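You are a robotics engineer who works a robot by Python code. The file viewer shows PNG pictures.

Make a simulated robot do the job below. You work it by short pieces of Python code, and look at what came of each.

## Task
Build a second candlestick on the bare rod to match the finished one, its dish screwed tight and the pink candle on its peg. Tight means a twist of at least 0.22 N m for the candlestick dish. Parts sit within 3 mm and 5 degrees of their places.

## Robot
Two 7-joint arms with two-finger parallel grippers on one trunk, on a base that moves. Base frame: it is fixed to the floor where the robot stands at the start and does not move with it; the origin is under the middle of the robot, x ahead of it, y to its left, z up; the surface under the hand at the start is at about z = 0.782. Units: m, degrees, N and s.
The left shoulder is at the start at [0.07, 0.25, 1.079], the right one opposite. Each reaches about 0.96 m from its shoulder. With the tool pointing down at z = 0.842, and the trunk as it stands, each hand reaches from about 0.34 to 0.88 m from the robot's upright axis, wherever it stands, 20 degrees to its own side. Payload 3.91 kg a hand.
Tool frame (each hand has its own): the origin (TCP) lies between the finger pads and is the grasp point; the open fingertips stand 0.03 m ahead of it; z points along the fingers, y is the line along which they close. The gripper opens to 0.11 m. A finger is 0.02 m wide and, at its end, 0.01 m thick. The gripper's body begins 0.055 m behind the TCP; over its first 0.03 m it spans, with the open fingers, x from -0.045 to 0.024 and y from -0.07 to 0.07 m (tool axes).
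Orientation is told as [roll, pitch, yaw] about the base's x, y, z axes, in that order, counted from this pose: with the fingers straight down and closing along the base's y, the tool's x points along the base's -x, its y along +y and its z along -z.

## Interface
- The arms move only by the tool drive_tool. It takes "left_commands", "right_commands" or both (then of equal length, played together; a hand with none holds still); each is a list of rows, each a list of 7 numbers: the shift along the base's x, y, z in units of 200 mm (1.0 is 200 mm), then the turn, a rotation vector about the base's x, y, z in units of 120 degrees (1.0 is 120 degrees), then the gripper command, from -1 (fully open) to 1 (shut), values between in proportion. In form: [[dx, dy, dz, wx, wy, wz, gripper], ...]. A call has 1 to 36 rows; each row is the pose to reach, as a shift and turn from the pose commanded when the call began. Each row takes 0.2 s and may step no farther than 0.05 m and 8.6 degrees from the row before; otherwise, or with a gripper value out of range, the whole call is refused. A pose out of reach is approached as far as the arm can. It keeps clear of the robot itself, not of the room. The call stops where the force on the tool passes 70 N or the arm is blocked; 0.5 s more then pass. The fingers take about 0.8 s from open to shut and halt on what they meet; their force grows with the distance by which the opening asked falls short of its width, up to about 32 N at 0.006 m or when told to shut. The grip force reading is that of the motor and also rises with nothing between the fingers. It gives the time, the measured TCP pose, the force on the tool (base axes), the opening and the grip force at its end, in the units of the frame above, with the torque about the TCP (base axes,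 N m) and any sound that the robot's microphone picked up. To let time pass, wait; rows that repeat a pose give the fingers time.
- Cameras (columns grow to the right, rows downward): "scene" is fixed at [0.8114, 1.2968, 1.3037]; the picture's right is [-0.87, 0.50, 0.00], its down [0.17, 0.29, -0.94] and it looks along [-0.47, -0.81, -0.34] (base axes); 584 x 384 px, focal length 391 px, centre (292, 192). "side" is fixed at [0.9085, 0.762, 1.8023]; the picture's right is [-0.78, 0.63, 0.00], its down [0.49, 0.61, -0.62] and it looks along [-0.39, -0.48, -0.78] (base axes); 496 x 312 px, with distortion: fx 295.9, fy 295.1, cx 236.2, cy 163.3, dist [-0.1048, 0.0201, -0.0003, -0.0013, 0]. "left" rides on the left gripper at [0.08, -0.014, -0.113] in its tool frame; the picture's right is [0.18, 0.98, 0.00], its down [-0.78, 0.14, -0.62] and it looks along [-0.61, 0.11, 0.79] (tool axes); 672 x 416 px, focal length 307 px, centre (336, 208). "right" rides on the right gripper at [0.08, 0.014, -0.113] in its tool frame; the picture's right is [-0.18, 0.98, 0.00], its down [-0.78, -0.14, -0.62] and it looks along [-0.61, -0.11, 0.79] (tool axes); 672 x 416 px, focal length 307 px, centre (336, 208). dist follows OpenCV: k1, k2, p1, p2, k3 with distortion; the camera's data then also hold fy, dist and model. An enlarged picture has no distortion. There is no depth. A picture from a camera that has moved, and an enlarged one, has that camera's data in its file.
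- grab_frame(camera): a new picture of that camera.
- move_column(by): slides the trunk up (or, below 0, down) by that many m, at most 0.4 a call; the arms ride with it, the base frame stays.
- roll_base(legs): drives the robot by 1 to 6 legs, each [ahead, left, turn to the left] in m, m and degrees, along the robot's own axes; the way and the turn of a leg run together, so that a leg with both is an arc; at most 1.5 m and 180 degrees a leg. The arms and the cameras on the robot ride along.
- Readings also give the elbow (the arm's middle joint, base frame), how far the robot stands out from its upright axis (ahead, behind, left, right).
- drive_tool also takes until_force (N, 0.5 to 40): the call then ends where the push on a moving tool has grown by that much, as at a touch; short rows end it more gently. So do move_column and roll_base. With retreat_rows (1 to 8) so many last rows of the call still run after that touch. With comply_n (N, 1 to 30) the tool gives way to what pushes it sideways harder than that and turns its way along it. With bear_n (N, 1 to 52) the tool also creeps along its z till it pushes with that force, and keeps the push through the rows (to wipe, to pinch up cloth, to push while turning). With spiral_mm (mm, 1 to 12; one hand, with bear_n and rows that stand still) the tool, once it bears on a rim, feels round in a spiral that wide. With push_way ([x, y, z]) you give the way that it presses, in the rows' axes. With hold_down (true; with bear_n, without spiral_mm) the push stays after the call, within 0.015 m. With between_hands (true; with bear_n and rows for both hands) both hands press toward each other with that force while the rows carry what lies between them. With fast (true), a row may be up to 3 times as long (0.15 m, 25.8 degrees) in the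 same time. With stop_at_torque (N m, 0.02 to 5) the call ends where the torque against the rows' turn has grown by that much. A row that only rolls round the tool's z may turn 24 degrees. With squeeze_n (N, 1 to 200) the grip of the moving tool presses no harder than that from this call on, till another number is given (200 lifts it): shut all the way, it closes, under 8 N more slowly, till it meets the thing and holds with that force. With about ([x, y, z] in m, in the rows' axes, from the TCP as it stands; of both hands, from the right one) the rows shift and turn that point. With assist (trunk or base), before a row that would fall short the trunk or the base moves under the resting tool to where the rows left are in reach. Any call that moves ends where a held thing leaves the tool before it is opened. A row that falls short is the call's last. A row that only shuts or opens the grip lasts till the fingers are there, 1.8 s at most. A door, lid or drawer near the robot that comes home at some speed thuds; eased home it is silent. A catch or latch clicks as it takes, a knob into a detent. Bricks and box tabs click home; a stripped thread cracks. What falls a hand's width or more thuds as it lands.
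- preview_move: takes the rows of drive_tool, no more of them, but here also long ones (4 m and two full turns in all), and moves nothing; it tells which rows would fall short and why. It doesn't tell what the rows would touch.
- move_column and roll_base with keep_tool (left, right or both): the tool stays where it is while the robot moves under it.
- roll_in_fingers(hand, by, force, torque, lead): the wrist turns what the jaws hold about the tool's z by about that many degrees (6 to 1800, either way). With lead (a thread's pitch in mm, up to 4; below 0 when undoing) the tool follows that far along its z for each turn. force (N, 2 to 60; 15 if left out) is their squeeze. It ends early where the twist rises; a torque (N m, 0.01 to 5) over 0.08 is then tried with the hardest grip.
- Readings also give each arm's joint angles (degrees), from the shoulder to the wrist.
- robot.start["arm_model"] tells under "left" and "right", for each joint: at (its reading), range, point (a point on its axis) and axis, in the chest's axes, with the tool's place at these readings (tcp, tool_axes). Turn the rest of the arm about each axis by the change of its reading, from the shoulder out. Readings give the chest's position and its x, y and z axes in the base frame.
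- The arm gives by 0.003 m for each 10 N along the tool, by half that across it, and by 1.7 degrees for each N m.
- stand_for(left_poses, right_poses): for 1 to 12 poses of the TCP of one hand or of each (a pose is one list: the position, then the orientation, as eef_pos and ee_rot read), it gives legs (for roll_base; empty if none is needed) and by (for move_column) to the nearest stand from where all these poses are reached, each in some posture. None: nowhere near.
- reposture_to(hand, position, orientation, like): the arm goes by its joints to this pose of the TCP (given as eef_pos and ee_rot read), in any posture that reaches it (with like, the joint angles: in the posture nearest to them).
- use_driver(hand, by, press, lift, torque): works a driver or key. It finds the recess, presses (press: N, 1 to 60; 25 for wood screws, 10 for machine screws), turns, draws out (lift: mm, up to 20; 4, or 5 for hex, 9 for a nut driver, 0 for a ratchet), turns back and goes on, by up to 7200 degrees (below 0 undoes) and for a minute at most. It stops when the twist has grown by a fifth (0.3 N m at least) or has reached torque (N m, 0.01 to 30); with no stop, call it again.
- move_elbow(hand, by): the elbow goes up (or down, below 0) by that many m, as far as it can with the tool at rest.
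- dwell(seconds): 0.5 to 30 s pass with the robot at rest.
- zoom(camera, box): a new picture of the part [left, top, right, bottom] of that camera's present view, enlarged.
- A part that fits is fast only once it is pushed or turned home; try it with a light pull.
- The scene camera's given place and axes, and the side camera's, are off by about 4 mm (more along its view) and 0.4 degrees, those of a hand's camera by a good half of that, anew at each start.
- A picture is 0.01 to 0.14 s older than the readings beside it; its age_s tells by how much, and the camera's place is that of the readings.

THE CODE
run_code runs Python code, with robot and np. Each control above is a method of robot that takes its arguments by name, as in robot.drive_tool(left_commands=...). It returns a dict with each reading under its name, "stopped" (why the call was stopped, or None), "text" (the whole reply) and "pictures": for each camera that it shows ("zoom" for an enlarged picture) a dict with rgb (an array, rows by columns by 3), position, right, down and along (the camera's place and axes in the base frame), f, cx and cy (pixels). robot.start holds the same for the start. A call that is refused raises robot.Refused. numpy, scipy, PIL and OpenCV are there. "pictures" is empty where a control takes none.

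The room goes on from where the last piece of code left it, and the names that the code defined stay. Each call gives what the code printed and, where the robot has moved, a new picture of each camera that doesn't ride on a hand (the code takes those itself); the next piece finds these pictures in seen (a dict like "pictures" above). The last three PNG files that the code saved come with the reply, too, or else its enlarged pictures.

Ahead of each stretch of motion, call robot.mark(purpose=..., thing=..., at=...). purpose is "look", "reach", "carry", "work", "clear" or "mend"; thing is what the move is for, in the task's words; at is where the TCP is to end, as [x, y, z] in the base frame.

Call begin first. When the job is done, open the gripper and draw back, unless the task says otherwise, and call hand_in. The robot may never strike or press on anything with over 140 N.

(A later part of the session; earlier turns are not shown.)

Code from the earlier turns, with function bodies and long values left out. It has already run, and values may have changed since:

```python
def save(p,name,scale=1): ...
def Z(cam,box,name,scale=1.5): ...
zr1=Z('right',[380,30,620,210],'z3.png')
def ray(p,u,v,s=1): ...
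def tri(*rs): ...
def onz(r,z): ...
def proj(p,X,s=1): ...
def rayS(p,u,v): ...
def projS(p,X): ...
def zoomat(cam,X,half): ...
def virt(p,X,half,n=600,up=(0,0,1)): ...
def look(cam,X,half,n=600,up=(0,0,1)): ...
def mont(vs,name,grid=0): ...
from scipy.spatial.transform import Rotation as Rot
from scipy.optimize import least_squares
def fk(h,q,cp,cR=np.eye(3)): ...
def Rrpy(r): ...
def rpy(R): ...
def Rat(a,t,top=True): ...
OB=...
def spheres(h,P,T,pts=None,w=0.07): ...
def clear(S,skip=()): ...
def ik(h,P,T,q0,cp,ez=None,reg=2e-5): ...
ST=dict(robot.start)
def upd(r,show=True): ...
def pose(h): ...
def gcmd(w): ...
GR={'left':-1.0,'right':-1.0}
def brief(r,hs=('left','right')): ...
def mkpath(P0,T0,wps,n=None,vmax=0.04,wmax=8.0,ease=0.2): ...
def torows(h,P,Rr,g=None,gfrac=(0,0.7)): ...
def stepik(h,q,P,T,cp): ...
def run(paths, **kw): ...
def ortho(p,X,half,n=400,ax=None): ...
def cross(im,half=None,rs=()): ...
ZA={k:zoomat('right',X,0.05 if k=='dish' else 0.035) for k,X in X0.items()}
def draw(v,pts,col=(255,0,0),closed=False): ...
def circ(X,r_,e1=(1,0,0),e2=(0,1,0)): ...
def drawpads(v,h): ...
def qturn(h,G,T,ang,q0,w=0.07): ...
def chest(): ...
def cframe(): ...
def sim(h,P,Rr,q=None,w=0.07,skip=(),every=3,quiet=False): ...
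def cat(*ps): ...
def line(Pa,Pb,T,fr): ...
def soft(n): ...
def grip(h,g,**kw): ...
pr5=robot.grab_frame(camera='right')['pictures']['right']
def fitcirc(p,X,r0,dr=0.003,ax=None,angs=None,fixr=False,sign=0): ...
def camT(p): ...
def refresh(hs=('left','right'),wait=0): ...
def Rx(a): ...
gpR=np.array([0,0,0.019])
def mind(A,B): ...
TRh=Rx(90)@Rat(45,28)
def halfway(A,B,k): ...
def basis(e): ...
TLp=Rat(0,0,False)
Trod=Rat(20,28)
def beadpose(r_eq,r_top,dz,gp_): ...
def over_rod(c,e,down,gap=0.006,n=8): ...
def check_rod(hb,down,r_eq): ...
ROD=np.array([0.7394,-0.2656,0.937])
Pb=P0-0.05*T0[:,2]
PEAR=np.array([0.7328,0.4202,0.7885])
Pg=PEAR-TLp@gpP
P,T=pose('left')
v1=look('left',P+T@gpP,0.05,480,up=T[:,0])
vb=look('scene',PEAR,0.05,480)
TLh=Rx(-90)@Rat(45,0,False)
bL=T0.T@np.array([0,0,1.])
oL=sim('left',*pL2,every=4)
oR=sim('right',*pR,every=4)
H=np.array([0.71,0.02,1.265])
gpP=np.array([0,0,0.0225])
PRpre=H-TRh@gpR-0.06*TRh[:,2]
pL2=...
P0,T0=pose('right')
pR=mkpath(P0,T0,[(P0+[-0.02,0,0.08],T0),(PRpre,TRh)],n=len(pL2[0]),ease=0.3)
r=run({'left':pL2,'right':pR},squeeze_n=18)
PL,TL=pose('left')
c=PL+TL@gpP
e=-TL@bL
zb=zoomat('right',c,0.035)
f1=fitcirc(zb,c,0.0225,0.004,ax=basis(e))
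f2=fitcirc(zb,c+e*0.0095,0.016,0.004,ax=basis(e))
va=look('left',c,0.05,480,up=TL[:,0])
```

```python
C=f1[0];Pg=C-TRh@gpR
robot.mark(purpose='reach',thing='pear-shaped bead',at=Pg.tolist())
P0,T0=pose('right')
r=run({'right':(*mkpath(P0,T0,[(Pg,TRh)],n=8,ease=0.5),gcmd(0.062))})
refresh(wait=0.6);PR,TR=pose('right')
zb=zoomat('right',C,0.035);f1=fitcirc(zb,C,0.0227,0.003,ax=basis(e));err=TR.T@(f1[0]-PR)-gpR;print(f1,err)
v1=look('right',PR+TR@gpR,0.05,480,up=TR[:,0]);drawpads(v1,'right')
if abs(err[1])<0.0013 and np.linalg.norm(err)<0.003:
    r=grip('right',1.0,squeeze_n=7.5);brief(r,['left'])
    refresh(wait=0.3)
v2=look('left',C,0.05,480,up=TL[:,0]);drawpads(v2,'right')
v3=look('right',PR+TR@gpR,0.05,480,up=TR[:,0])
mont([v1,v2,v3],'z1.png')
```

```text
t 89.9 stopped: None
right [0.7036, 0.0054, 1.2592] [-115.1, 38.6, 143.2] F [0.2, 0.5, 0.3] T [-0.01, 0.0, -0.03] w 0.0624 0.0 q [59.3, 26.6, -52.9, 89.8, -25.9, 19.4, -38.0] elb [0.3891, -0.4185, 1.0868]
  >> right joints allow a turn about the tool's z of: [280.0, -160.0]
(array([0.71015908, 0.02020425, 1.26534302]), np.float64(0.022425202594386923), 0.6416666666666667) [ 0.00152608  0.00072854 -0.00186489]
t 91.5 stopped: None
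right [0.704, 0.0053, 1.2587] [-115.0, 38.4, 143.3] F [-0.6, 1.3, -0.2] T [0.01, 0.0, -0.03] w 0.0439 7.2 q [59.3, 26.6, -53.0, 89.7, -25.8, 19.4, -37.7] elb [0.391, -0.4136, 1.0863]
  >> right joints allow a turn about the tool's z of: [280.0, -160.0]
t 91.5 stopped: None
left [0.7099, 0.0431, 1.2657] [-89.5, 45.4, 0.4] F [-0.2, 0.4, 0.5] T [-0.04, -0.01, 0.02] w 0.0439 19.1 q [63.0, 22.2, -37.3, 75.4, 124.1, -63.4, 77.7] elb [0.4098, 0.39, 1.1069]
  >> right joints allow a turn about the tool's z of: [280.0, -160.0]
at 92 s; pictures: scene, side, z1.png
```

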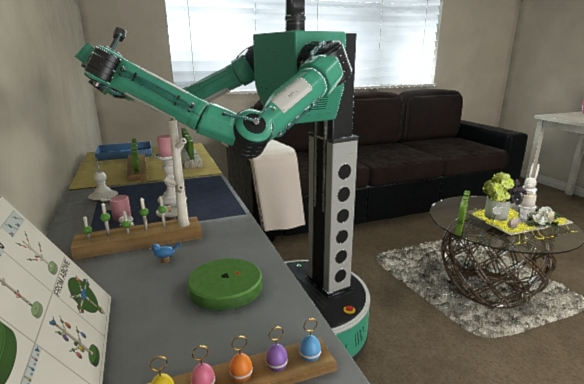

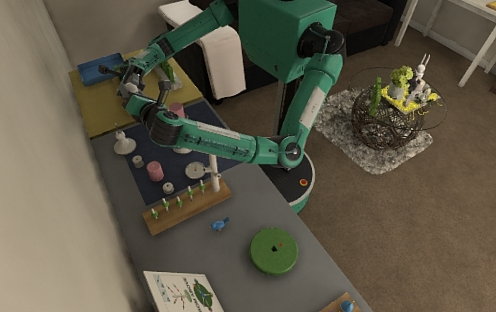

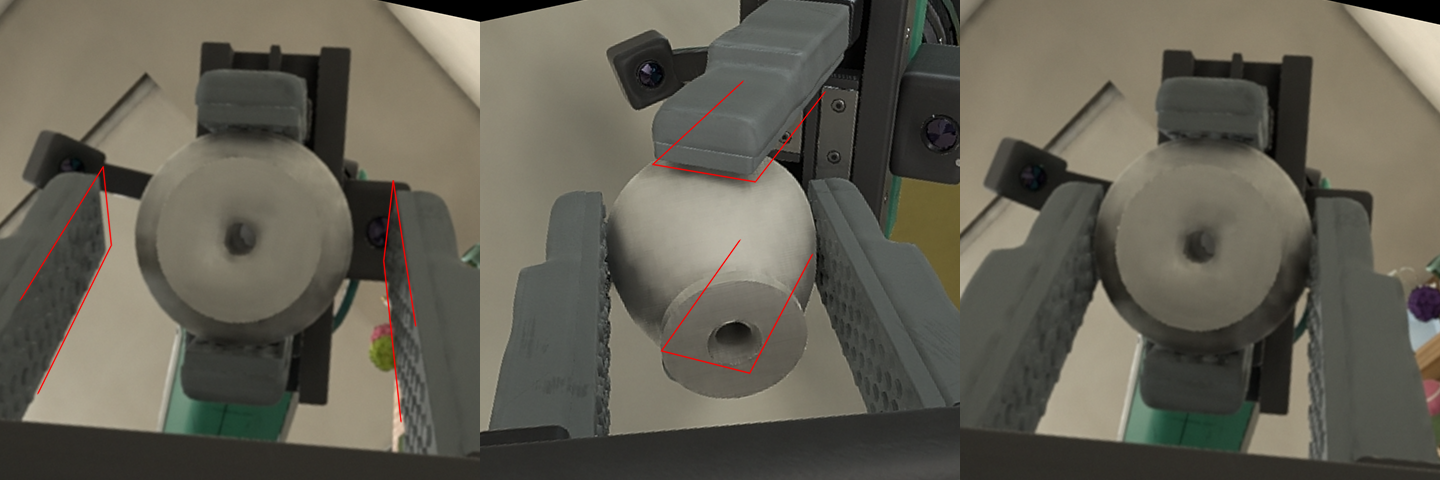

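```python
P0,T0=pose('left');Pb=P0-0.06*T0[:,2];PR,TR=pose('right');eR=TR.T@e
robot.mark(purpose='clear',thing='pear-shaped bead',at=Pb.tolist())
fr=[0,0,0.08,0.35,0.75,1]
r=run({'left':(*line(P0,Pb,T0,fr),gcmd(0.075),(0,0.33)),'right':line(PR,PR,TR,fr)},squeeze_n=16)
refresh(wait=0.2)
assert abs(ST['right_grip_width']-0.044)<0.002
robot.mark(purpose='carry',thing='pear-shaped bead',at=(np.array([0.739,-0.266,0.914])-Trod@gpR).tolist())
P0,T0=pose('right')
pR=mkpath(P0,T0,[(np.array([0.738,-0.19,1.003])-Trod@gpR,Trod)],vmax=0.03,ease=0.35)
o=sim('right',*pR,every=100);print(min(x[3][0][1] for x in o),max(x[1] for x in o));assert min(x[3][0][1] for x in o)>0.02
P0,T0=pose('left')
pL=mkpath(P0,T0,[([0.66,0.25,1.30],T0)],n=len(pR[0]),ease=0.3)
o=sim('left',*pL,every=100);print(min(x[3][0][1] for x in o),max(x[1] for x in o),len(o));assert min(x[3][0][1] for x in o)>0.03 and max(x[1] for x in o)<0.001
r=run({'right':pR,'left':(*pL,-1.0)})
refresh(wait=0.8)
c,e,ims=beadpose(0.0226,0.016,0.0095,gpR-[0,0,0.0015]);print(np.degrees((pose('right')[1]@eR)[:2]))
mont(ims+[cross(ortho(zoomat('right',ROD,0.01),ROD,0.012,480),0.012,[0.002]),cross(look('scene',c-[0.005,0,0.012],0.035,480)['rgb'])],'z1.png')
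```

```text
t 93.8 stopped: None
left [0.7113, 0.1026, 1.2656] [-89.7, 45.4, 0.2] F [0.1, 0.3, -0.3] T [0.03, -0.04, 0.0] w 0.0747 0.0 q [61.6, 26.6, -33.8, 75.2, 126.7, -68.5, 76.5] elb [0.3963, 0.4204, 1.1047]
right [0.7015, 0.0051, 1.2586] [-114.8, 38.4, 143.3] F [-0.5, 0.1, -0.4] T [-0.01, 0.02, -0.03] w 0.0437 14.8 q [59.3, 26.7, -53.1, 89.7, -25.8, 19.4, -37.7] elb [0.3881, -0.4153, 1.0862]
  >> left joints allow a turn about the tool's z of: [250.0, -110.0]
  >> right joints allow a turn about the tool's z of: [280.0, -160.0]
0 [ 0.703 -0.002  1.25 ] 0.0 [ 61.  29. -56.  90. -26.  19. -36.] [ 0.39 -0.43  1.09] [('sign2', 0.117), ('fcandle', 0.135), ('wall', 0.14)]
14 [ 0.73  -0.193  1.02 ] 0.0 [ 117.   23. -147.   89.  -78.   25.   38.] [ 0.41 -0.4   1.42] [('rod', 0.06), ('wall', 0.105), ('fcandle', 0.127)]
0.06 0.00011344297954753438
0 [0.707 0.108 1.268] 0.0 [ 61.  27. -34.  76. 127. -69.  77.] [0.4  0.42 1.1 ] [('stubs', 0.087), ('trunk', 0.09), ('wall', 0.17)]
14 [0.66 0.25 1.3 ] 0.0 [ 58.  41. -26.  80. 136. -78.  79.] [0.35 0.5  1.11] [('trunk', 0.136), ('stubs', 0.167), ('wall', 0.24)]
0.087 0.00019851687990245361 15
t 97.8 stopped: None
right [0.7312, -0.1934, 1.0219] [0.0, 28.0, -160.0] F [-0.6, 0.2, -0.6] T [0.02, -0.02, -0.02] w 0.0437 14.7 q [117.8, 23.1, -147.2, 89.3, -77.4, 25.1, 37.5] elb [0.4047, -0.3996, 1.4182]
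left [0.661, 0.2504, 1.2987] [-89.4, 45.3, 0.7] F [1.0, 1.0, -0.3] T [-0.03, -0.01, -0.01] w 0.1088 0.1 q [58.4, 41.4, -26.5, 80.2, 135.9, -77.3, 78.1] elb [0.3421, 0.5056, 1.1173]
  >> left joints allow a turn about the tool's z of: [260.0, -110.0]
  >> right joints allow a turn about the tool's z of: [130.0, -210.0]
(array([ 0.73972308, -0.18885672,  1.00606854]), np.float64(0.022579060163402383), 0.85) (array([ 0.73982222, -0.18892947,  1.01556854]), np.float64(0.015971182950874716), 0.9416666666666667)
tilt [ 0.59790562 -0.43871986]
[-0.19359943 -0.13462657]
at 98 s; pictures: scene, side, z1.png
```

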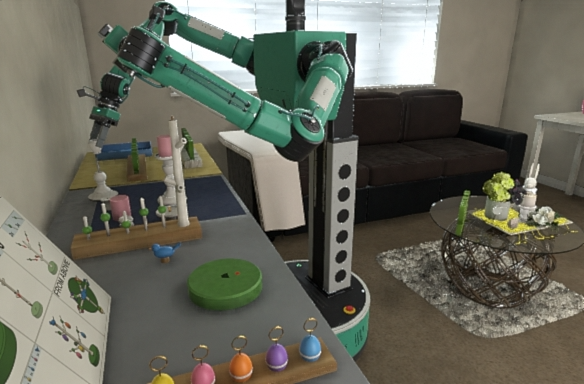

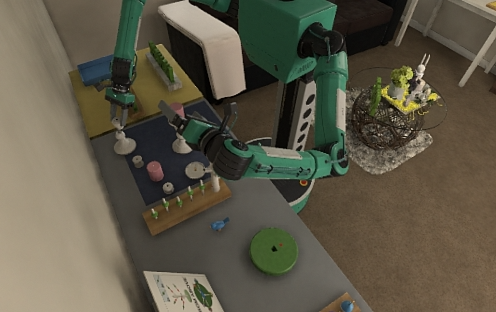

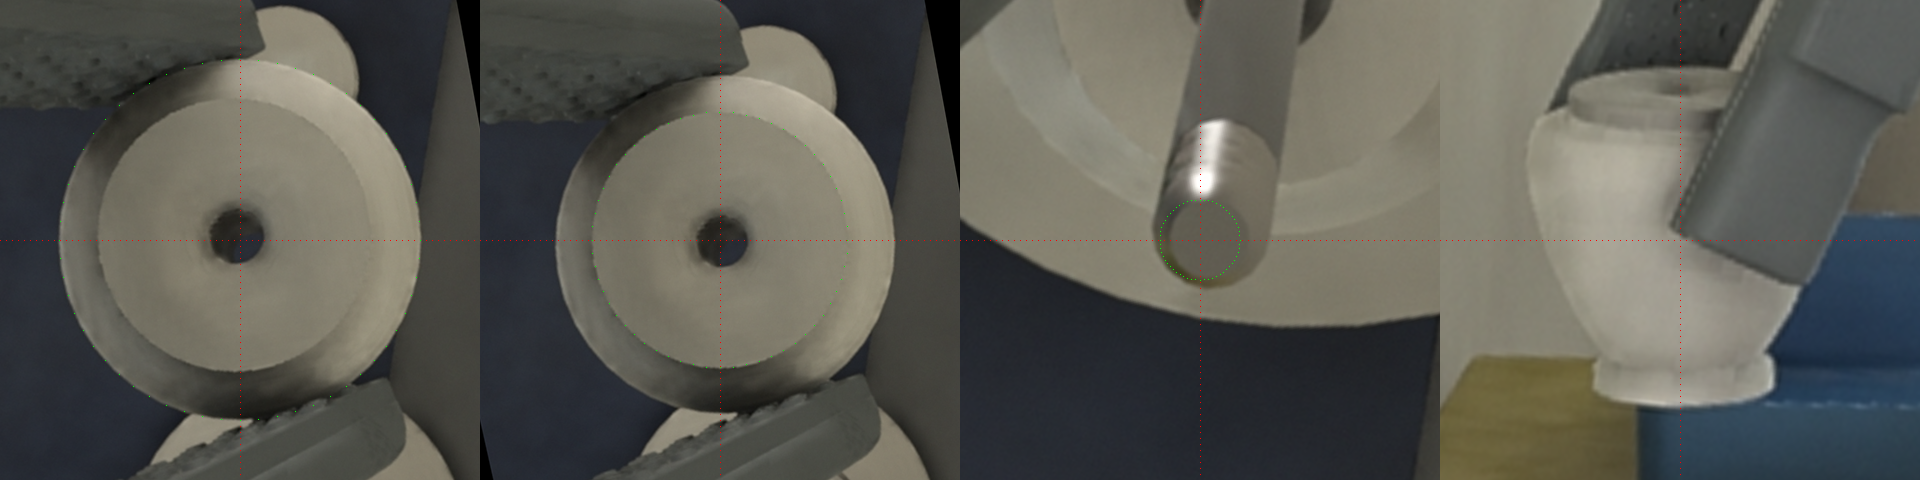

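```python
hb=over_rod(c,e,0.0345);check_rod(hb,0.0345,0.0226)
```

```text
t 99.9 stopped: None
right [0.7282, -0.2692, 0.9929] [0.4, 28.2, -159.6] F [-0.7, 0.2, -0.9] T [-0.01, 0.02, 0.02] w 0.0437 14.5 q [105.5, 40.3, -129.2, 88.5, -92.6, 36.4, 31.4] elb [0.3743, -0.5, 1.336]
  >> right joints allow a turn about the tool's z of: [140.0, -200.0]
[ 0.73786839 -0.26593795  0.9430059 ] [-0.00153161 -0.00033795  0.0060059 ]
(array([ 0.7380557 , -0.26606629,  0.9775059 ]), np.float64(0.022555187178813704), 0.775)
at 100 s; pictures: scene, side, z1.png
```

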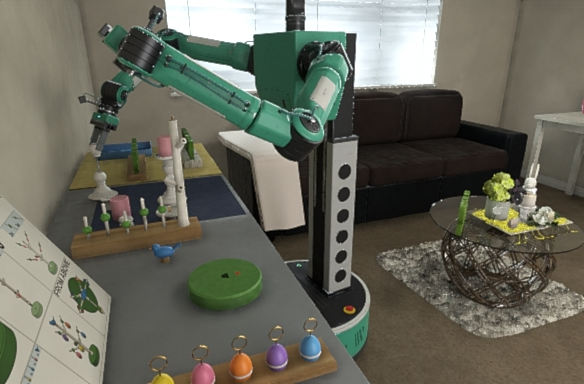

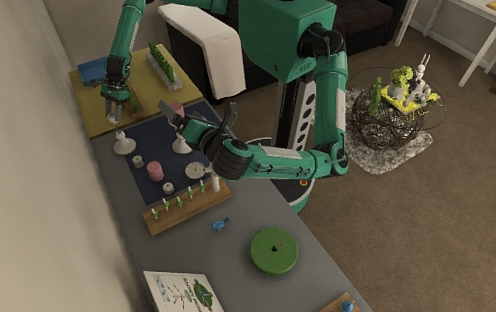

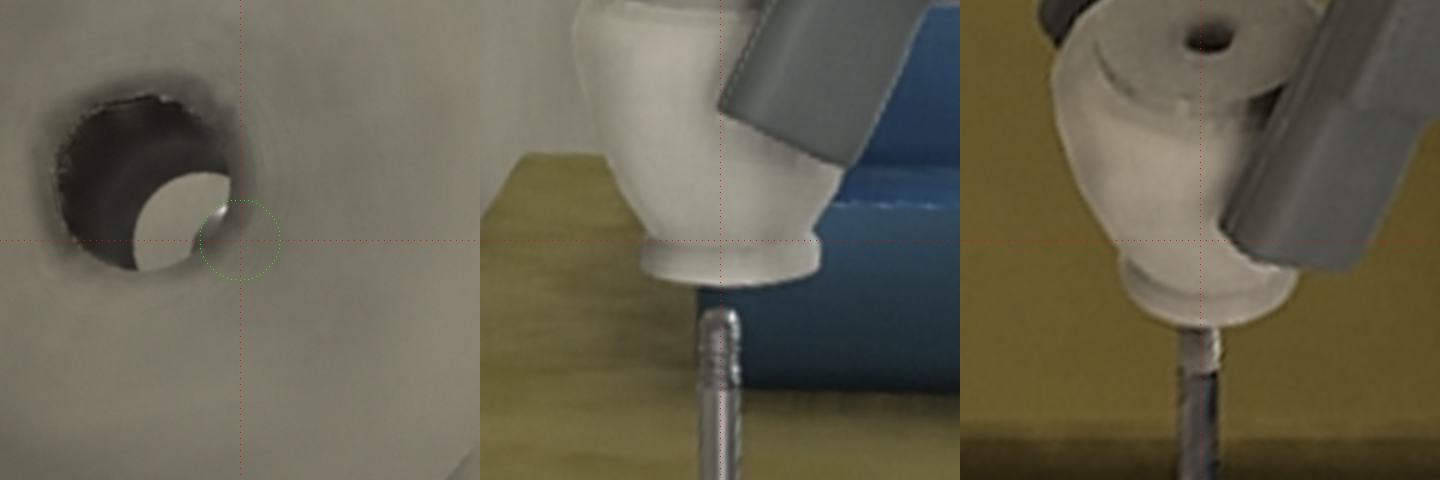

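```python
P0,T0=pose('right')
d=np.array([0.0016,0.0,0])
Ps=[P0+d+[0,0,-z_] for z_ in [0.001,0.003,0.006,0.01,0.03,0.052,0.057,0.06,0.062,0.064,0.066,0.068,0.07]]
r=run({'right':(np.array(Ps),Rot.from_matrix([T0]*len(Ps)))},until_force=3.5)
refresh(wait=0.5);P,T=pose('right');print(P-P0,P+T@hb)
mont([look('right',P+T@gpR,0.06,480,up=T[:,0]),look('scene',[0.734,-0.265,0.87],0.09,480),look('side',[0.739,-0.265,0.87],0.07,480)],'z1.png')
DISH=np.array([0.570,0.074,0.815])
mont([look('scene',DISH-[0.005,0,0.01],0.05,600),look('side',DISH,0.06,600)],'z2.png',60)
```

```text
t 103.9 stopped: stopped in row 11 (right hand): the force on the tool changed by as much as was asked; the commanded pose now lies on the row's line, as far along as the tool got
right [0.7307, -0.2676, 0.9299] [0.4, 28.2, -159.6] F [-0.5, -1.7, 0.1] T [-0.01, 0.03, 0.0] w 0.0437 15.1 q [95.0, 40.6, -122.5, 84.9, -100.4, 35.9, 32.9] elb [0.3837, -0.5003, 1.2757]
  >> right joints allow a turn about the tool's z of: [140.0, -200.0]
  >> stopped in row 11 (right hand): the force on the tool changed by as much as was asked; the commanded pose now lies on the row's line, as far along as the tool got
[ 0.0023  0.0002 -0.0625] [ 0.74003253 -0.26569895  0.88048521]
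at 104 s; pictures: scene, side, z1.png, z2.png
```

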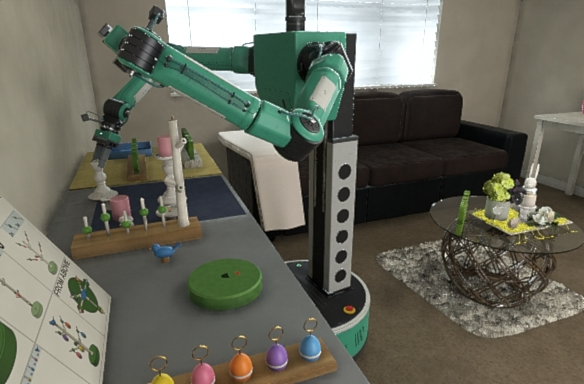

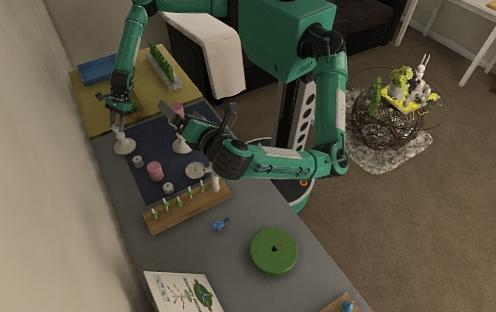

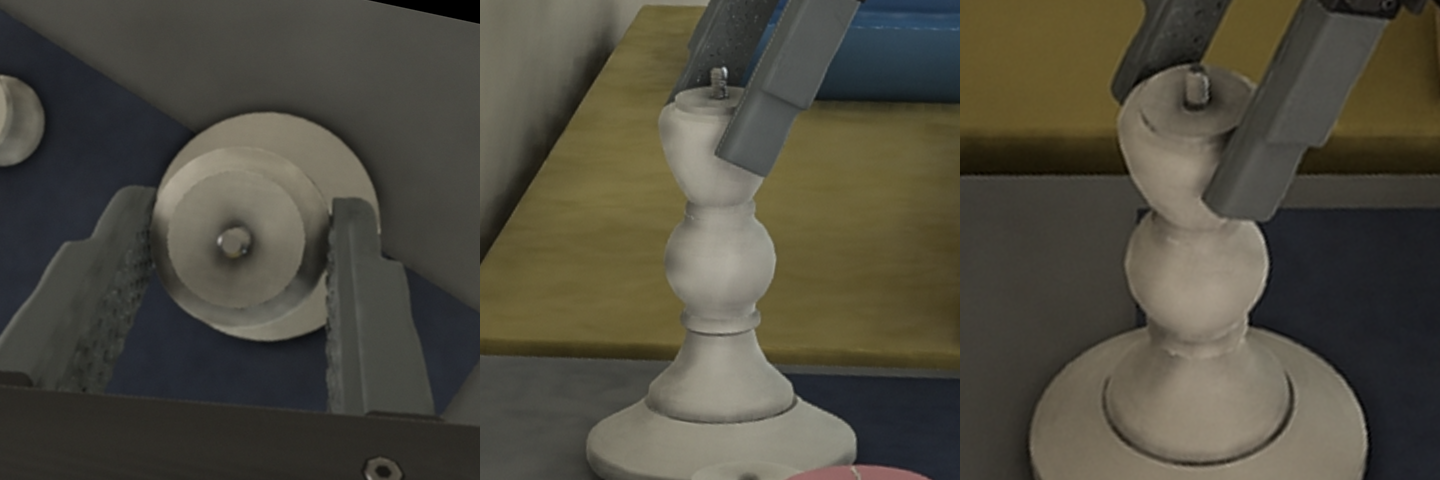

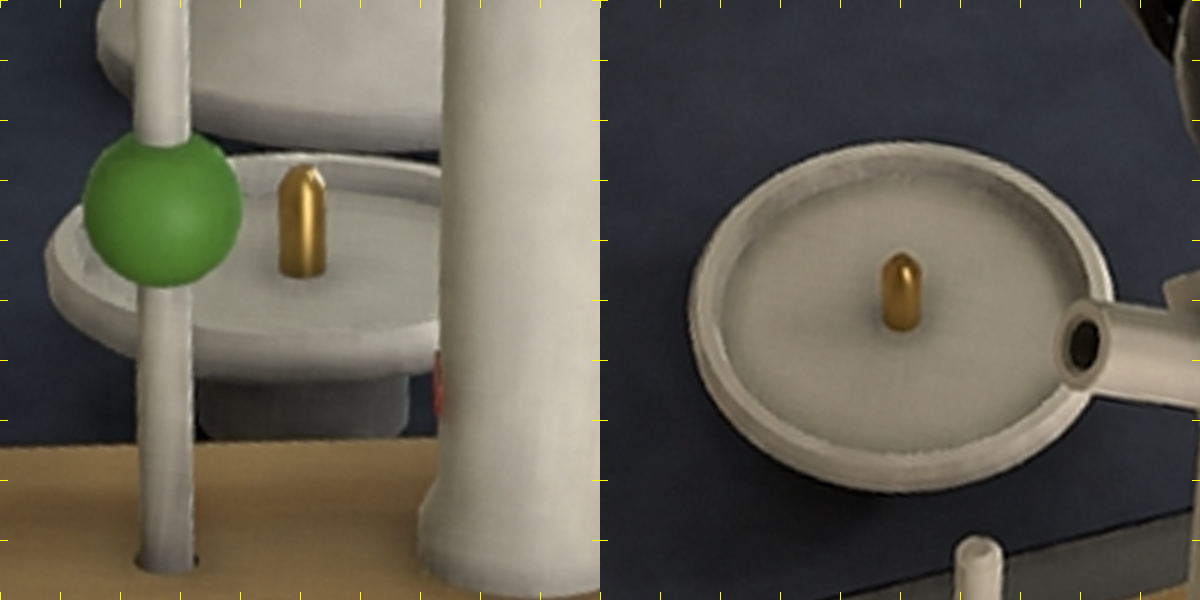

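```python
for uv in[(600,58),(700,88),(838,122)]: print(onz(ray(pr5,*uv,1.5),0.779))
print(fitcirc(ZA['dish'],[0.571,0.075,0.816],0.042,0.002,sign=-1),fitcirc(zr1,[0.569,0.073,0.8125],0.0428,0.004,sign=-1))
print(fitcirc(zr1,[0.522,-0.092,0.789],0.051,0.005,sign=-1))
OB['stack']=(0.7395,-0.2656,0.023,0.925)
gpD=np.array([0,0,0.019]);DISH=np.array([0.5705,0.074,0.812])
P0,T0=pose('right');Pb=P0-0.045*T0[:,2]
for a in(-45,20,35,50):
    Td=Rat(a,0)
    pa=mkpath(P0,T0,[(Pb,T0),([0.69,-0.12,1.03],halfway(T0,Td,0.4)),([0.62,0.04,0.99],Td),(DISH+[0,0,0.08]-Td@gpD,Td),(DISH-Td@gpD,Td)],vmax=0.025)
    print(a);o=sim('right',*pa,every=100,w=0.11);print([(i,x[3][0]) for i,x in enumerate(o) if x[3][0][1]<0.035])
```

```text
[ 0.885  -0.2372  0.779 ]
[ 0.8701 -0.3138  0.779 ]
[ 0.8548 -0.4171  0.779 ]
(array([0.57167303, 0.07407877, 0.816     ]), np.float64(0.04249087076144456), 0.7833333333333333) (array([0.57190644, 0.07301145, 0.8125    ]), np.float64(0.04400279581581254), 0.225)
(array([ 0.52501852, -0.0968087 ,  0.789     ]), np.float64(0.0519393059650307), 0.39166666666666666)
-45
0 [ 0.727 -0.272  0.939] 0.0 [  96.   42. -123.   86. -100.   37.   33.] [ 0.38 -0.5   1.28] [('stack', 0.03), ('rod', 0.047), ('wall', 0.091)]
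28 [0.57  0.074 0.831] 0.0 [  85.   -1. -122.   75.  -86.   58.  121.] [ 0.47 -0.23  1.21] [('fcandle', 0.012), ('stubs', 0.029), ('br0', 0.047)]
[(0, ('stack', 0.03)), (1, ('stack', 0.03)), (22, ('stubs', 0.03)), (23, ('stubs', 0.029)), (24, ('stubs', 0.029)), (25, ('stubs', 0.029)), (26, ('fcandle', 0.029)), (27, ('fcandle', 0.019)), (28, ('fcandle', 0.012))]
20
0 [ 0.727 -0.272  0.939] 0.0 [  96.   42. -123.   86. -100.   37.   33.] [ 0.38 -0.5   1.28] [('stack', 0.03), ('rod', 0.047), ('wall', 0.091)]
28 [0.57  0.074 0.831] 0.0 [  86.   -1. -123.   75.  -85.   57.   56.] [ 0.47 -0.22  1.22] [('stubs', 0.011), ('fcandle', 0.014), ('trunk', 0.044)]
[(0, ('stack', 0.03)), (1, ('stack', 0.03)), (20, ('stubs', 0.031)), (21, ('stubs', 0.019)), (22, ('stubs', 0.012)), (23, ('stubs', 0.011)), (24, ('stubs', 0.011)), (25, ('stubs', 0.011)), (26, ('stubs', 0.011)), (27, ('stubs', 0.011)), (28, ('stubs', 0.011))]
35
0 [ 0.727 -0.272  0.939] 0.0 [  96.   42. -123.   86. -100.   37.   33.] [ 0.38 -0.5   1.28] [('stack', 0.03), ('rod', 0.047), ('wall', 0.091)]
28 [0.57  0.074 0.831] 0.0 [  86.   -1. -123.   75.  -85.   58.   41.] [ 0.47 -0.22  1.22] [('stubs', 0.013), ('fcandle', 0.014), ('trunk', 0.046)]
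[(0, ('stack', 0.03)), (1, ('stack', 0.03)), (20, ('stubs', 0.029)), (21, ('stubs', 0.018)), (22, ('stubs', 0.014)), (23, ('stubs', 0.013)), (24, ('stubs', 0.013)), (25, ('stubs', 0.013)), (26, ('stubs', 0.013)), (27, ('stubs', 0.013)), (28, ('stubs', 0.013))]
50
0 [ 0.727 -0.272  0.939] 0.0 [  96.   42. -123.   86. -100.   37.   33.] [ 0.38 -0.5   1.28] [('stack', 0.03), ('rod', 0.047), ('wall', 0.091)]
28 [0.57  0.074 0.831] 0.0 [  86.   -1. -123.   75.  -85.   58.   26.] [ 0.47 -0.22  1.22] [('fcandle', 0.014), ('stubs', 0.023), ('br1', 0.043)]
[(0, ('stack', 0.03)), (1, ('stack', 0.03)), (20, ('stubs', 0.034)), (21, ('stubs', 0.026)), (22, ('stubs', 0.023)), (23, ('stubs', 0.023)), (24, ('stubs', 0.023)), (25, ('stubs', 0.023)), (26, ('stubs', 0.023)), (27, ('fcandle', 0.021)), (28, ('fcandle', 0.014))]
at 104 s; pictures: none, as the robot has not moved
```

```python
OB['fcandle']=(0.523,-0.095,0.029,1.027);OB['fdish']=(0.523,-0.095,0.044,0.96)
def boxclear(pts,ax,hw=0.045,hh=0.042):
    u=pts[3]-pts[5];Lf=np.linalg.norm(u);u/=Lf;a=ax[5];b=np.cross(u,a)
    x,y,r_,zt=OB['fcandle'];Q=np.vstack([circ([x,y,zt],r_),circ([x,y,zt],r_/2)])-pts[5]
    d=np.c_[np.maximum(abs(Q@a)-hw,0),np.maximum(abs(Q@b)-hh,0)];return np.linalg.norm(d,axis=1).min()
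def ikj3(P,T,cp,cR,j3,q0):
    def f(q):
        p,t,pts,_=fk('right',q,cp,cR);return np.r_[p-P,0.2*Rot.from_matrix(t@T.T).as_rotvec(),1e-3*(q[2]-j3)]
    s=least_squares(f,q0,x_scale=30);return s.x,s.cost
cp,cR=cframe()
for nm,G,Td in(('dish',DISH,Rat(50,0)),('candle',np.array([0.706,-0.022,0.832]),Rat(20,0))):
  for dz,ang in((0,0),(0.05,0),(0.1,0),(0.15,0),(0,15),(0,25)):
    cR_=Rot.from_euler('z',ang,degrees=True).as_matrix()
    for j3 in(-121,-135):
        q,e_=ikj3(G-Td@gpD,Td,cp+[0,0,dz],cR_,j3,np.array([86,-1,-123,75,-85,58,26.]))
        p,t,pts,ax=fk('right',q,cp+[0,0,dz],cR_);print(nm,dz,ang,q.round(0),pts[3].round(2),round(boxclear(pts,ax),3),round(e_,6))
c=Z('scene',[60,0,260,150],'z1.png',2)
```

```text
dish 0 0 [  85.   -1. -121.   75.  -87.   59.   26.] [ 0.47 -0.23  1.21] 0.028 0.0
dish 0 0 [  93.   -7. -135.   75.  -71.   48.   23.] [ 0.47 -0.19  1.26] 0.05 0.0
dish 0.05 0 [  79.   -2. -121.   69.  -90.   58.   24.] [ 0.47 -0.22  1.22] 0.031 0.0
dish 0.05 0 [  86.   -8. -135.   69.  -75.   47.   22.] [ 0.47 -0.18  1.27] 0.051 0.0
dish 0.1 0 [  73.   -3. -121.   62.  -93.   56.   21.] [ 0.45 -0.21  1.23] 0.035 0.0
dish 0.1 0 [  79.   -8. -135.   62.  -78.   47.   20.] [ 0.46 -0.18  1.27] 0.052 0.0
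dish 0.15 0 [  66.   -6. -121.   54.  -94.   54.   17.] [ 0.44 -0.19  1.24] 0.039 0.0
dish 0.15 0 [  72.  -10. -135.   54.  -79.   46.   16.] [ 0.44 -0.17  1.27] 0.052 0.0
dish 0 15 [  86.   19. -121.   90.  -94.   58.   37.] [ 0.54 -0.24  1.22] 0.029 0.0
dish 0 15 [  95.   13. -135.   90.  -83.   46.   37.] [ 0.54 -0.19  1.28] 0.051 0.0
dish 0 25 [  86.   33. -121.   98.  -99.   58.   44.] [ 0.57 -0.24  1.22] 0.028 0.0
dish 0 25 [  95.   27. -135.   98.  -92.   47.   45.] [ 0.58 -0.2   1.27] 0.047 0.0
candle 0 0 [  85.    3. -121.   54.  -75.   62.   29.] [ 0.47 -0.26  1.21] 0.048 0.0
candle 0 0 [  90.   -1. -135.   54.  -59.   55.   25.] [ 0.48 -0.23  1.24] 0.058 0.0
candle 0.05 0 [  79.    1. -121.   48.  -76.   60.   26.] [ 0.47 -0.24  1.22] 0.05 0.0
candle 0.05 0 [  84.   -3. -135.   48.  -61.   54.   23.] [ 0.47 -0.22  1.25] 0.06 0.0
candle 0.1 0 [  73.   -2. -121.   38.  -76.   58.   21.] [ 0.46 -0.22  1.23] 0.053 0.0
candle 0.1 0 [  77.   -5. -135.   38.  -61.   54.   19.] [ 0.46 -0.2   1.25] 0.061 0.0
candle 0.15 0 [  66.   -8. -121.   23.  -74.   58.   13.] [ 0.43 -0.18  1.24] 0.056 0.0
candle 0.15 0 [  68.  -10. -135.   23.  -59.   55.   11.] [ 0.43 -0.17  1.25] 0.061 0.0
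candle 0 15 [  87.   27. -121.   74.  -82.   59.   41.] [ 0.53 -0.29  1.23] 0.067 0.0
candle 0 15 [  94.   22. -135.   74.  -70.   50.   38.] [ 0.54 -0.26  1.27] 0.075 0.0
candle 0 25 [  88.   42. -121.   84.  -88.   58.   46.] [ 0.56 -0.3   1.24] 0.077 0.0
candle 0 25 [  96.   38. -135.   84.  -79.   50.   45.] [ 0.57 -0.27  1.28] 0.082 0.0
at 104 s; pictures: z1.png
```

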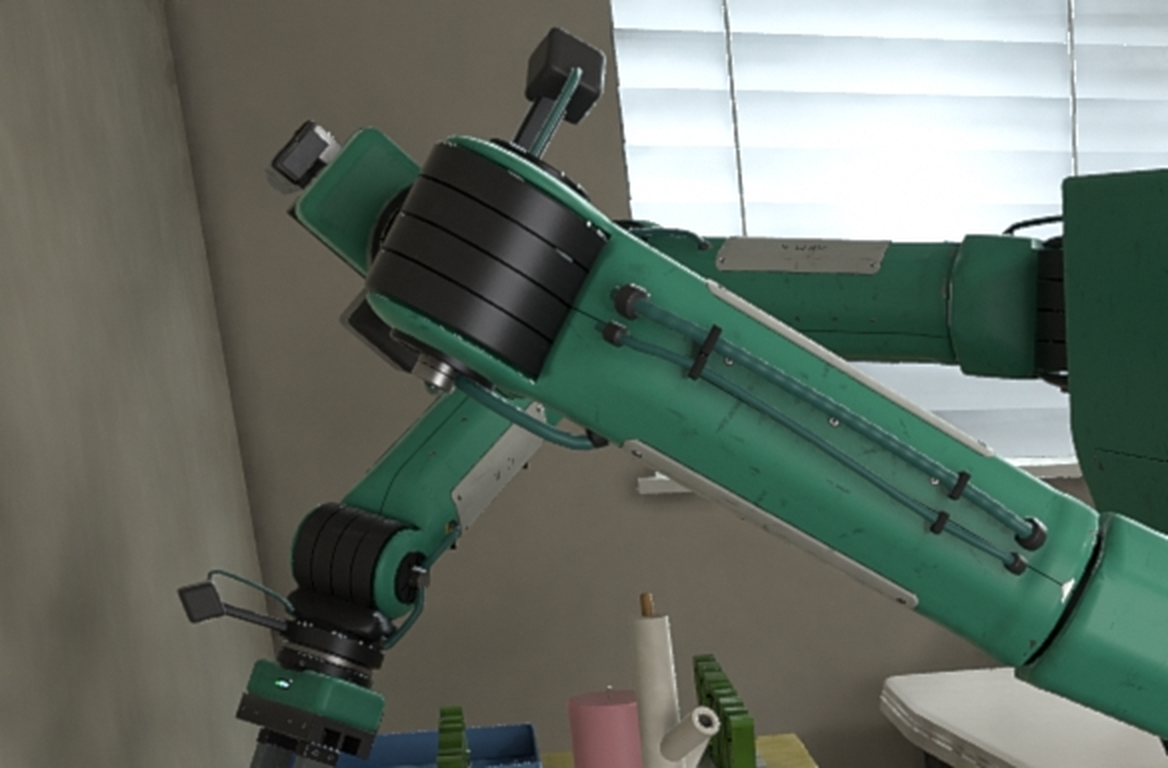

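```python
def armS(h):
    cp,cR=cframe();p,t,pts,_=fk(h,ST[h+'_joint angles'],cp,cR);return spheres(h,p,t,pts,ST[h+'_grip_width'])
P0,T0=pose('right');Pb=P0-0.04*T0[:,2]
robot.mark(purpose='clear',thing='pear-shaped bead',at=Pb.tolist())
r=run({'right':(*line(P0,Pb,T0,[0,0,0.08,0.35,0.75,1]),gcmd(0.075),(0,0.33))})
refresh(wait=0.4)
im1=cross(ortho(zoomat('right',ROD,0.01),ROD,0.012,480),0.012,[0.002])
DISH=np.array([0.571,0.0738,0.812]);Td=Rat(55,0)
robot.mark(purpose='reach',thing='candlestick dish',at=(DISH-Td@gpD).tolist())
P0,T0=pose('right')
pa=mkpath(P0,T0,[([0.69,-0.13,1.02],halfway(T0,Td,0.45)),([0.62,0.04,0.99],Td),(DISH+[0,0,0.05]-Td@gpD,Td)],vmax=0.028,ease=0.35)
o=sim('right',*pa,every=100,w=0.11);print([(i,x[3][0]) for i,x in enumerate(o) if x[3][0][1]<0.035]);SL=armS('left');print(min(mind(SL,x[2]) for x in o))
assert min(x[3][0][1] for x in o)>0.02 and min(mind(SL,x[2]) for x in o)>0.04
r=run({'right':(*pa,-1.0)})
refresh(wait=0.8);P,T=pose('right');print(P)
zb=zoomat('right',DISH,0.05)
f1=fitcirc(zb,[0.571,0.074,0.816],0.0415,0.002);f2=fitcirc(zb,[0.571,0.074,0.816],0.038,0.002,sign=1);print(f1,f2,fitcirc(ZA['dish'],[0.571,0.074,0.816],0.038,0.002,sign=1))
vb=look('scene',DISH+[-0.005,0,0.02],0.07,600);drawpads(vb,'right');draw(vb,circ(f2[0],0.0415),(0,255,0))
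mont([cross(ortho(zb,f2[0],0.05,600),0.05,[f2[1]]),vb],'z1.png')
mont([im1,look('scene',[0.55,-0.05,1.05],0.15,480)],'z2.png')
```

```text
t 105.8 stopped: None
right [0.7124, -0.275, 0.9654] [0.6, 28.4, -159.7] F [0.3, 0.7, -0.7] T [0.0, -0.03, -0.02] w 0.075 0.0 q [98.9, 44.3, -122.0, 90.9, -101.4, 39.2, 34.3] elb [0.3637, -0.5186, 1.2957]
  >> right joints allow a turn about the tool's z of: [140.0, -200.0]
0 [ 0.713 -0.264  0.972] 0.0 [  99.   43. -122.   91. -100.   41.   33.] [ 0.37 -0.51  1.3 ] [('stack', 0.033), ('rod', 0.048), ('wall', 0.106)]
21 [0.571 0.074 0.881] 0.0 [  90.    0. -120.   79.  -83.   61.   21.] [ 0.48 -0.24  1.25] [('stubs', 0.027), ('fcandle', 0.059), ('trunk', 0.06)]
[(0, ('stack', 0.033)), (1, ('stack', 0.03)), (2, ('rod', 0.031)), (3, ('rod', 0.029)), (17, ('stubs', 0.032)), (18, ('stubs', 0.028)), (19, ('stubs', 0.027)), (20, ('stubs', 0.027)), (21, ('stubs', 0.027))]
0.14049994411023492
t 111.4 stopped: None
right [0.5706, 0.0714, 0.8812] [-0.2, -0.1, -125.2] F [0.1, -0.5, 1.1] T [-0.01, -0.01, -0.01] w 0.1086 0.0 q [90.4, 0.9, -120.0, 79.1, -83.4, 60.6, 21.3] elb [0.4687, -0.2372, 1.2534]
  >> right joints allow a turn about the tool's z of: [150.0, -190.0]
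[0.5721 0.0718 0.8802]
(array([0.57273288, 0.07387757, 0.816     ]), np.float64(0.04206120099680616), 0.85) (array([0.57198256, 0.07319366, 0.816     ]), np.float64(0.03770661699325733), 0.6916666666666667) (array([0.5708579 , 0.07490007, 0.816     ]), np.float64(0.03794433460670607), 0.95)
at 111 s; pictures: scene, side, z1.png, z2.png
```

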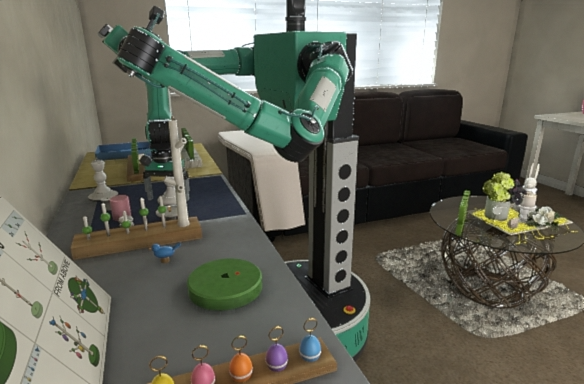

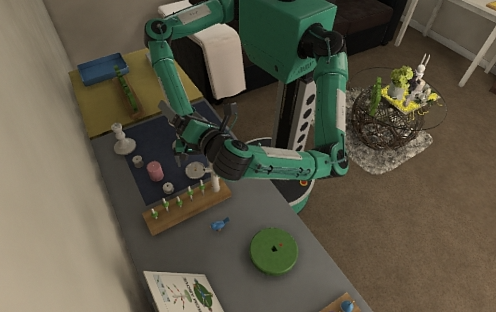

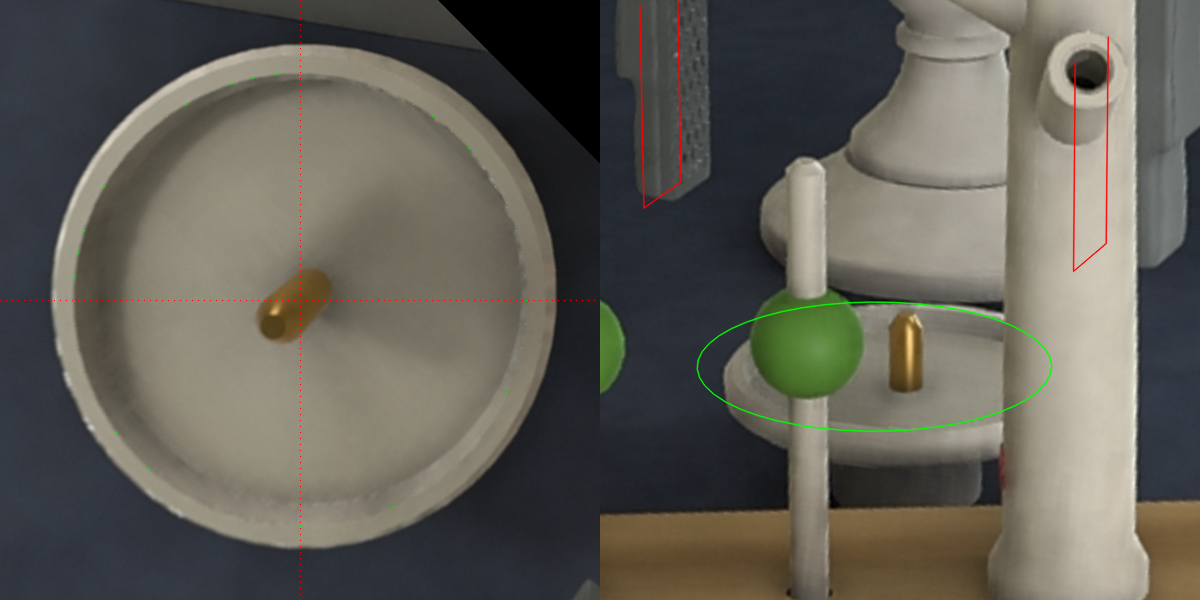

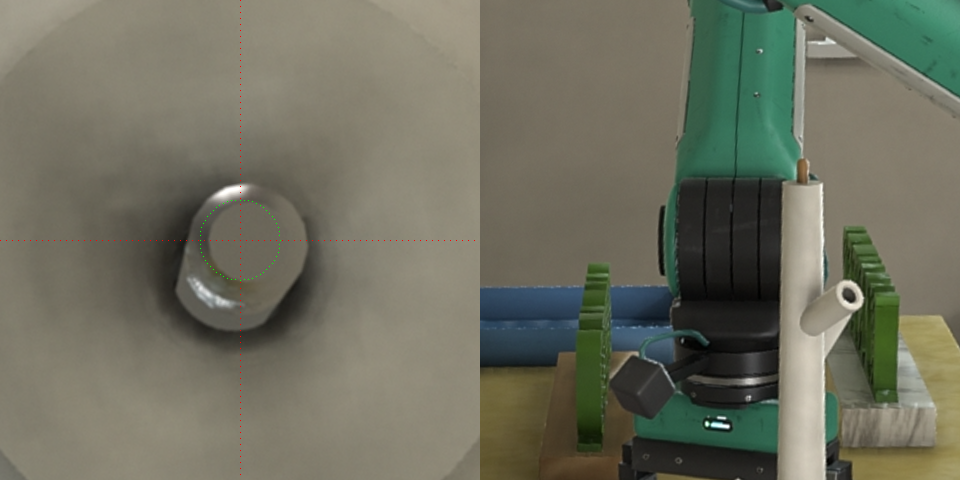

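```python
DISH=np.array([0.5718,0.0735,0.812]);gpD=np.array([0,0,0.020])
P0,T0=pose('right')
r=run({'right':line(P0,DISH-Td@gpD,Td,[0.06,0.2,0.4,0.6,0.75,0.86,0.93,0.975,1])})
refresh(wait=0.8);P,T=pose('right');print(P)
zb=zoomat('right',DISH,0.05)
f2=fitcirc(zb,[0.571,0.074,0.816],0.038,0.002,sign=1);print(f2,T.T@(f2[0]-P))
vb=look('scene',DISH+[-0.005,0,0.01],0.075,700);drawpads(vb,'right');draw(vb,circ(f2[0],0.0415),(0,255,0))
va=look('right',DISH,0.07,700,up=T[:,0]);drawpads(va,'right');draw(va,circ(f2[0],0.038),(0,255,0))
mont([va,vb],'z1.png')
```

```text
t 113.6 stopped: None
right [0.5707, 0.0734, 0.8316] [-0.2, -0.1, -125.1] F [-0.3, -0.5, 0.7] T [0.02, -0.05, 0.02] w 0.1086 0.0 q [85.6, -0.9, -121.8, 74.6, -85.7, 58.1, 20.4] elb [0.4668, -0.2274, 1.2193]
  >> right joints allow a turn about the tool's z of: [150.0, -190.0]
[0.5712 0.0745 0.833 ]
(array([0.57070978, 0.07277387, 0.816     ]), np.float64(0.038229058963985894), 0.7) [-0.00167416  0.00067514  0.01699886]
at 114 s; pictures: scene, side, z1.png
```

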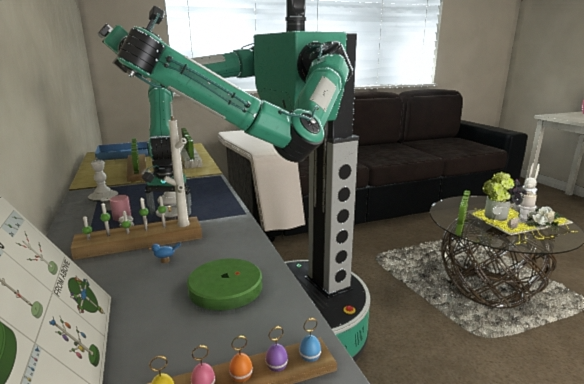

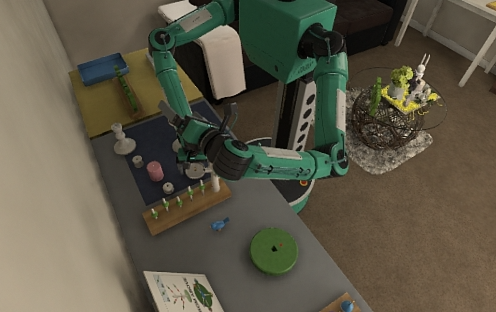

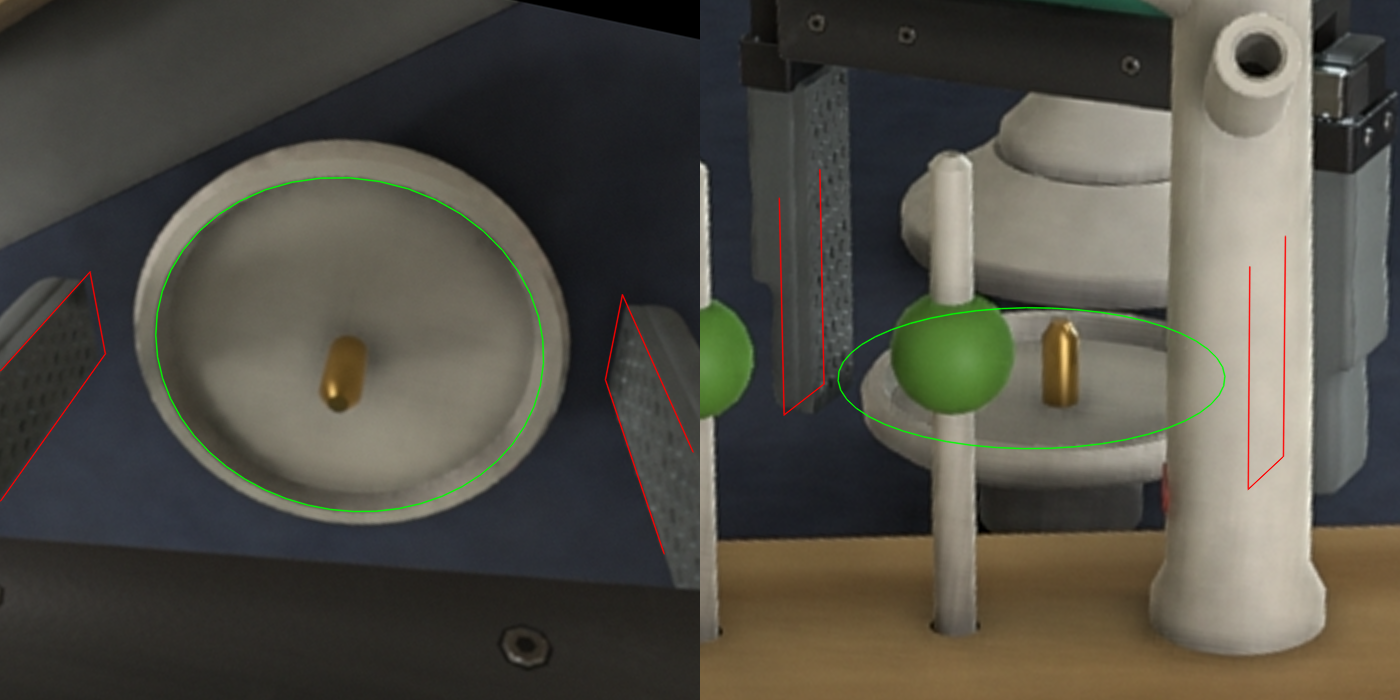

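```python
d=(T@np.array([-0.0013,0.0003,0.0008])/0.2).tolist()
r=upd(robot.drive_tool(right_commands=[d+[0,0,0,gcmd(0.10)],d+[0,0,0,1]],squeeze_n=7.5),False);GR['right']=1.0;brief(r,['right'])
refresh(wait=0.6);P,T=pose('right');print(P)
zb=zoomat('right',DISH,0.05)
f2=fitcirc(zb,[0.571,0.074,0.816],0.038,0.002,sign=1);print(f2,T.T@(f2[0]-P));rimT=T.T@(f2[0]-P);eD=T.T@np.array([0,0,1.])
vb=look('scene',DISH+[-0.005,0,0.01],0.075,700);drawpads(vb,'right');draw(vb,circ(f2[0],0.0415),(0,255,0))
va=look('right',P+T@gpD,0.06,700,up=T[:,0]);vD0=va['rgb'].copy();drawpads(va,'right');draw(va,circ(f2[0],0.038),(0,255,0))
mont([va,vb],'z1.png')
Ts=Rat(175,0)
P0,T0=pose('right')
pa=mkpath(P0,T0,[(P0+[0.005,-0.005,0.09],T0),([0.655,0.01,0.995],Rat(62,0)),([0.71,-0.10,1.015],Rat(110,0)),([0.735,-0.175,1.012],Ts)],vmax=0.025,ease=0.25)
o=sim('right',*pa,every=2,w=0.086)
```

```text
t 115.7 stopped: None
right [0.57, 0.0716, 0.8305] [0.1, -0.2, -125.1] F [0.2, -0.4, 0.4] T [0.0, 0.0, 0.02] w 0.0838 5.4 q [85.6, -0.9, -122.0, 74.5, -85.8, 58.2, 20.4] elb [0.4668, -0.2274, 1.2193]
  >> right joints allow a turn about the tool's z of: [150.0, -190.0]
[0.5713 0.0729 0.8306]
(array([0.57118218, 0.0731496 , 0.816     ]), np.float64(0.03783109515481302), 0.6333333333333333) [ 0.00020296 -0.00024487  0.01459914]
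0 [0.571 0.073 0.841] 0.0 [  86.   -1. -121.   76.  -85.   59.   21.] [ 0.47 -0.23  1.22] [('fcandle', 0.027), ('stubs', 0.028), ('br1', 0.049)]
2 [0.572 0.072 0.869] 0.0 [  89.    0. -120.   78.  -84.   61.   21.] [ 0.47 -0.24  1.24] [('stubs', 0.028), ('fcandle', 0.05), ('trunk', 0.061)]
4 [0.575 0.07  0.905] 0.0 [  92.    2. -119.   80.  -82.   63.   21.] [ 0.48 -0.24  1.26] [('stubs', 0.03), ('trunk', 0.063), ('fcandle', 0.076)]
6 [0.586 0.062 0.942] 0.0 [  95.    4. -117.   81.  -80.   65.   17.] [ 0.47 -0.26  1.28] [('stubs', 0.037), ('trunk', 0.07), ('candle', 0.083)]
8 [0.624 0.037 0.977] 0.0 [  97.    6. -115.   78.  -77.   69.    8.] [ 0.47 -0.27  1.3 ] [('stubs', 0.066), ('candle', 0.092), ('fcandle', 0.093)]
10 [0.658 0.006 0.996] 0.0 [  98.    9. -113.   74.  -76.   71.   -3.] [ 0.47 -0.29  1.3 ] [('fcandle', 0.098), ('fdish', 0.098), ('stubs', 0.107)]
12 [ 0.681 -0.032  1.006] 0.0 [  97.   12. -112.   72.  -76.   73.  -24.] [ 0.47 -0.32  1.3 ] [('fdish', 0.08), ('fcandle', 0.083), ('candle', 0.119)]
14 [ 0.699 -0.073  1.013] 0.0 [  97.   16. -111.   71.  -77.   74.  -45.] [ 0.46 -0.34  1.3 ] [('fdish', 0.083), ('fcandle', 0.094), ('candle', 0.129)]
16 [ 0.712 -0.104  1.015] 0.0 [  97.   19. -110.   70.  -77.   75.  -65.] [ 0.46 -0.36  1.29] [('fdish', 0.098), ('fcandle', 0.102), ('wall', 0.117)]
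18 [ 0.721 -0.129  1.015] 0.0 [  96.   20. -110.   69.  -78.   76.  -84.] [ 0.45 -0.37  1.29] [('stack', 0.107), ('wall', 0.111), ('rod', 0.115)]
20 [ 0.728 -0.149  1.015] 0.0 [  95.   22. -109.   67.  -79.   77. -102.] [ 0.45 -0.38  1.29] [('stack', 0.081), ('rod', 0.085), ('wall', 0.111)]
22 [ 0.733 -0.163  1.014] 0.0 [  95.   23. -108.   67.  -79.   77. -117.] [ 0.45 -0.39  1.28] [('rod', 0.067), ('stack', 0.067), ('wall', 0.105)]
24 [ 0.735 -0.171  1.013] 0.0 [  95.   24. -108.   66.  -79.   77. -128.] [ 0.45 -0.39  1.28] [('rod', 0.058), ('stack', 0.061), ('wall', 0.102)]
26 [ 0.735 -0.175  1.012] 0.0 [  94.   24. -108.   66.  -80.   77. -135.] [ 0.45 -0.39  1.28] [('rod', 0.055), ('stack', 0.059), ('wall', 0.102)]
at 116 s; pictures: scene, side, z1.png
```

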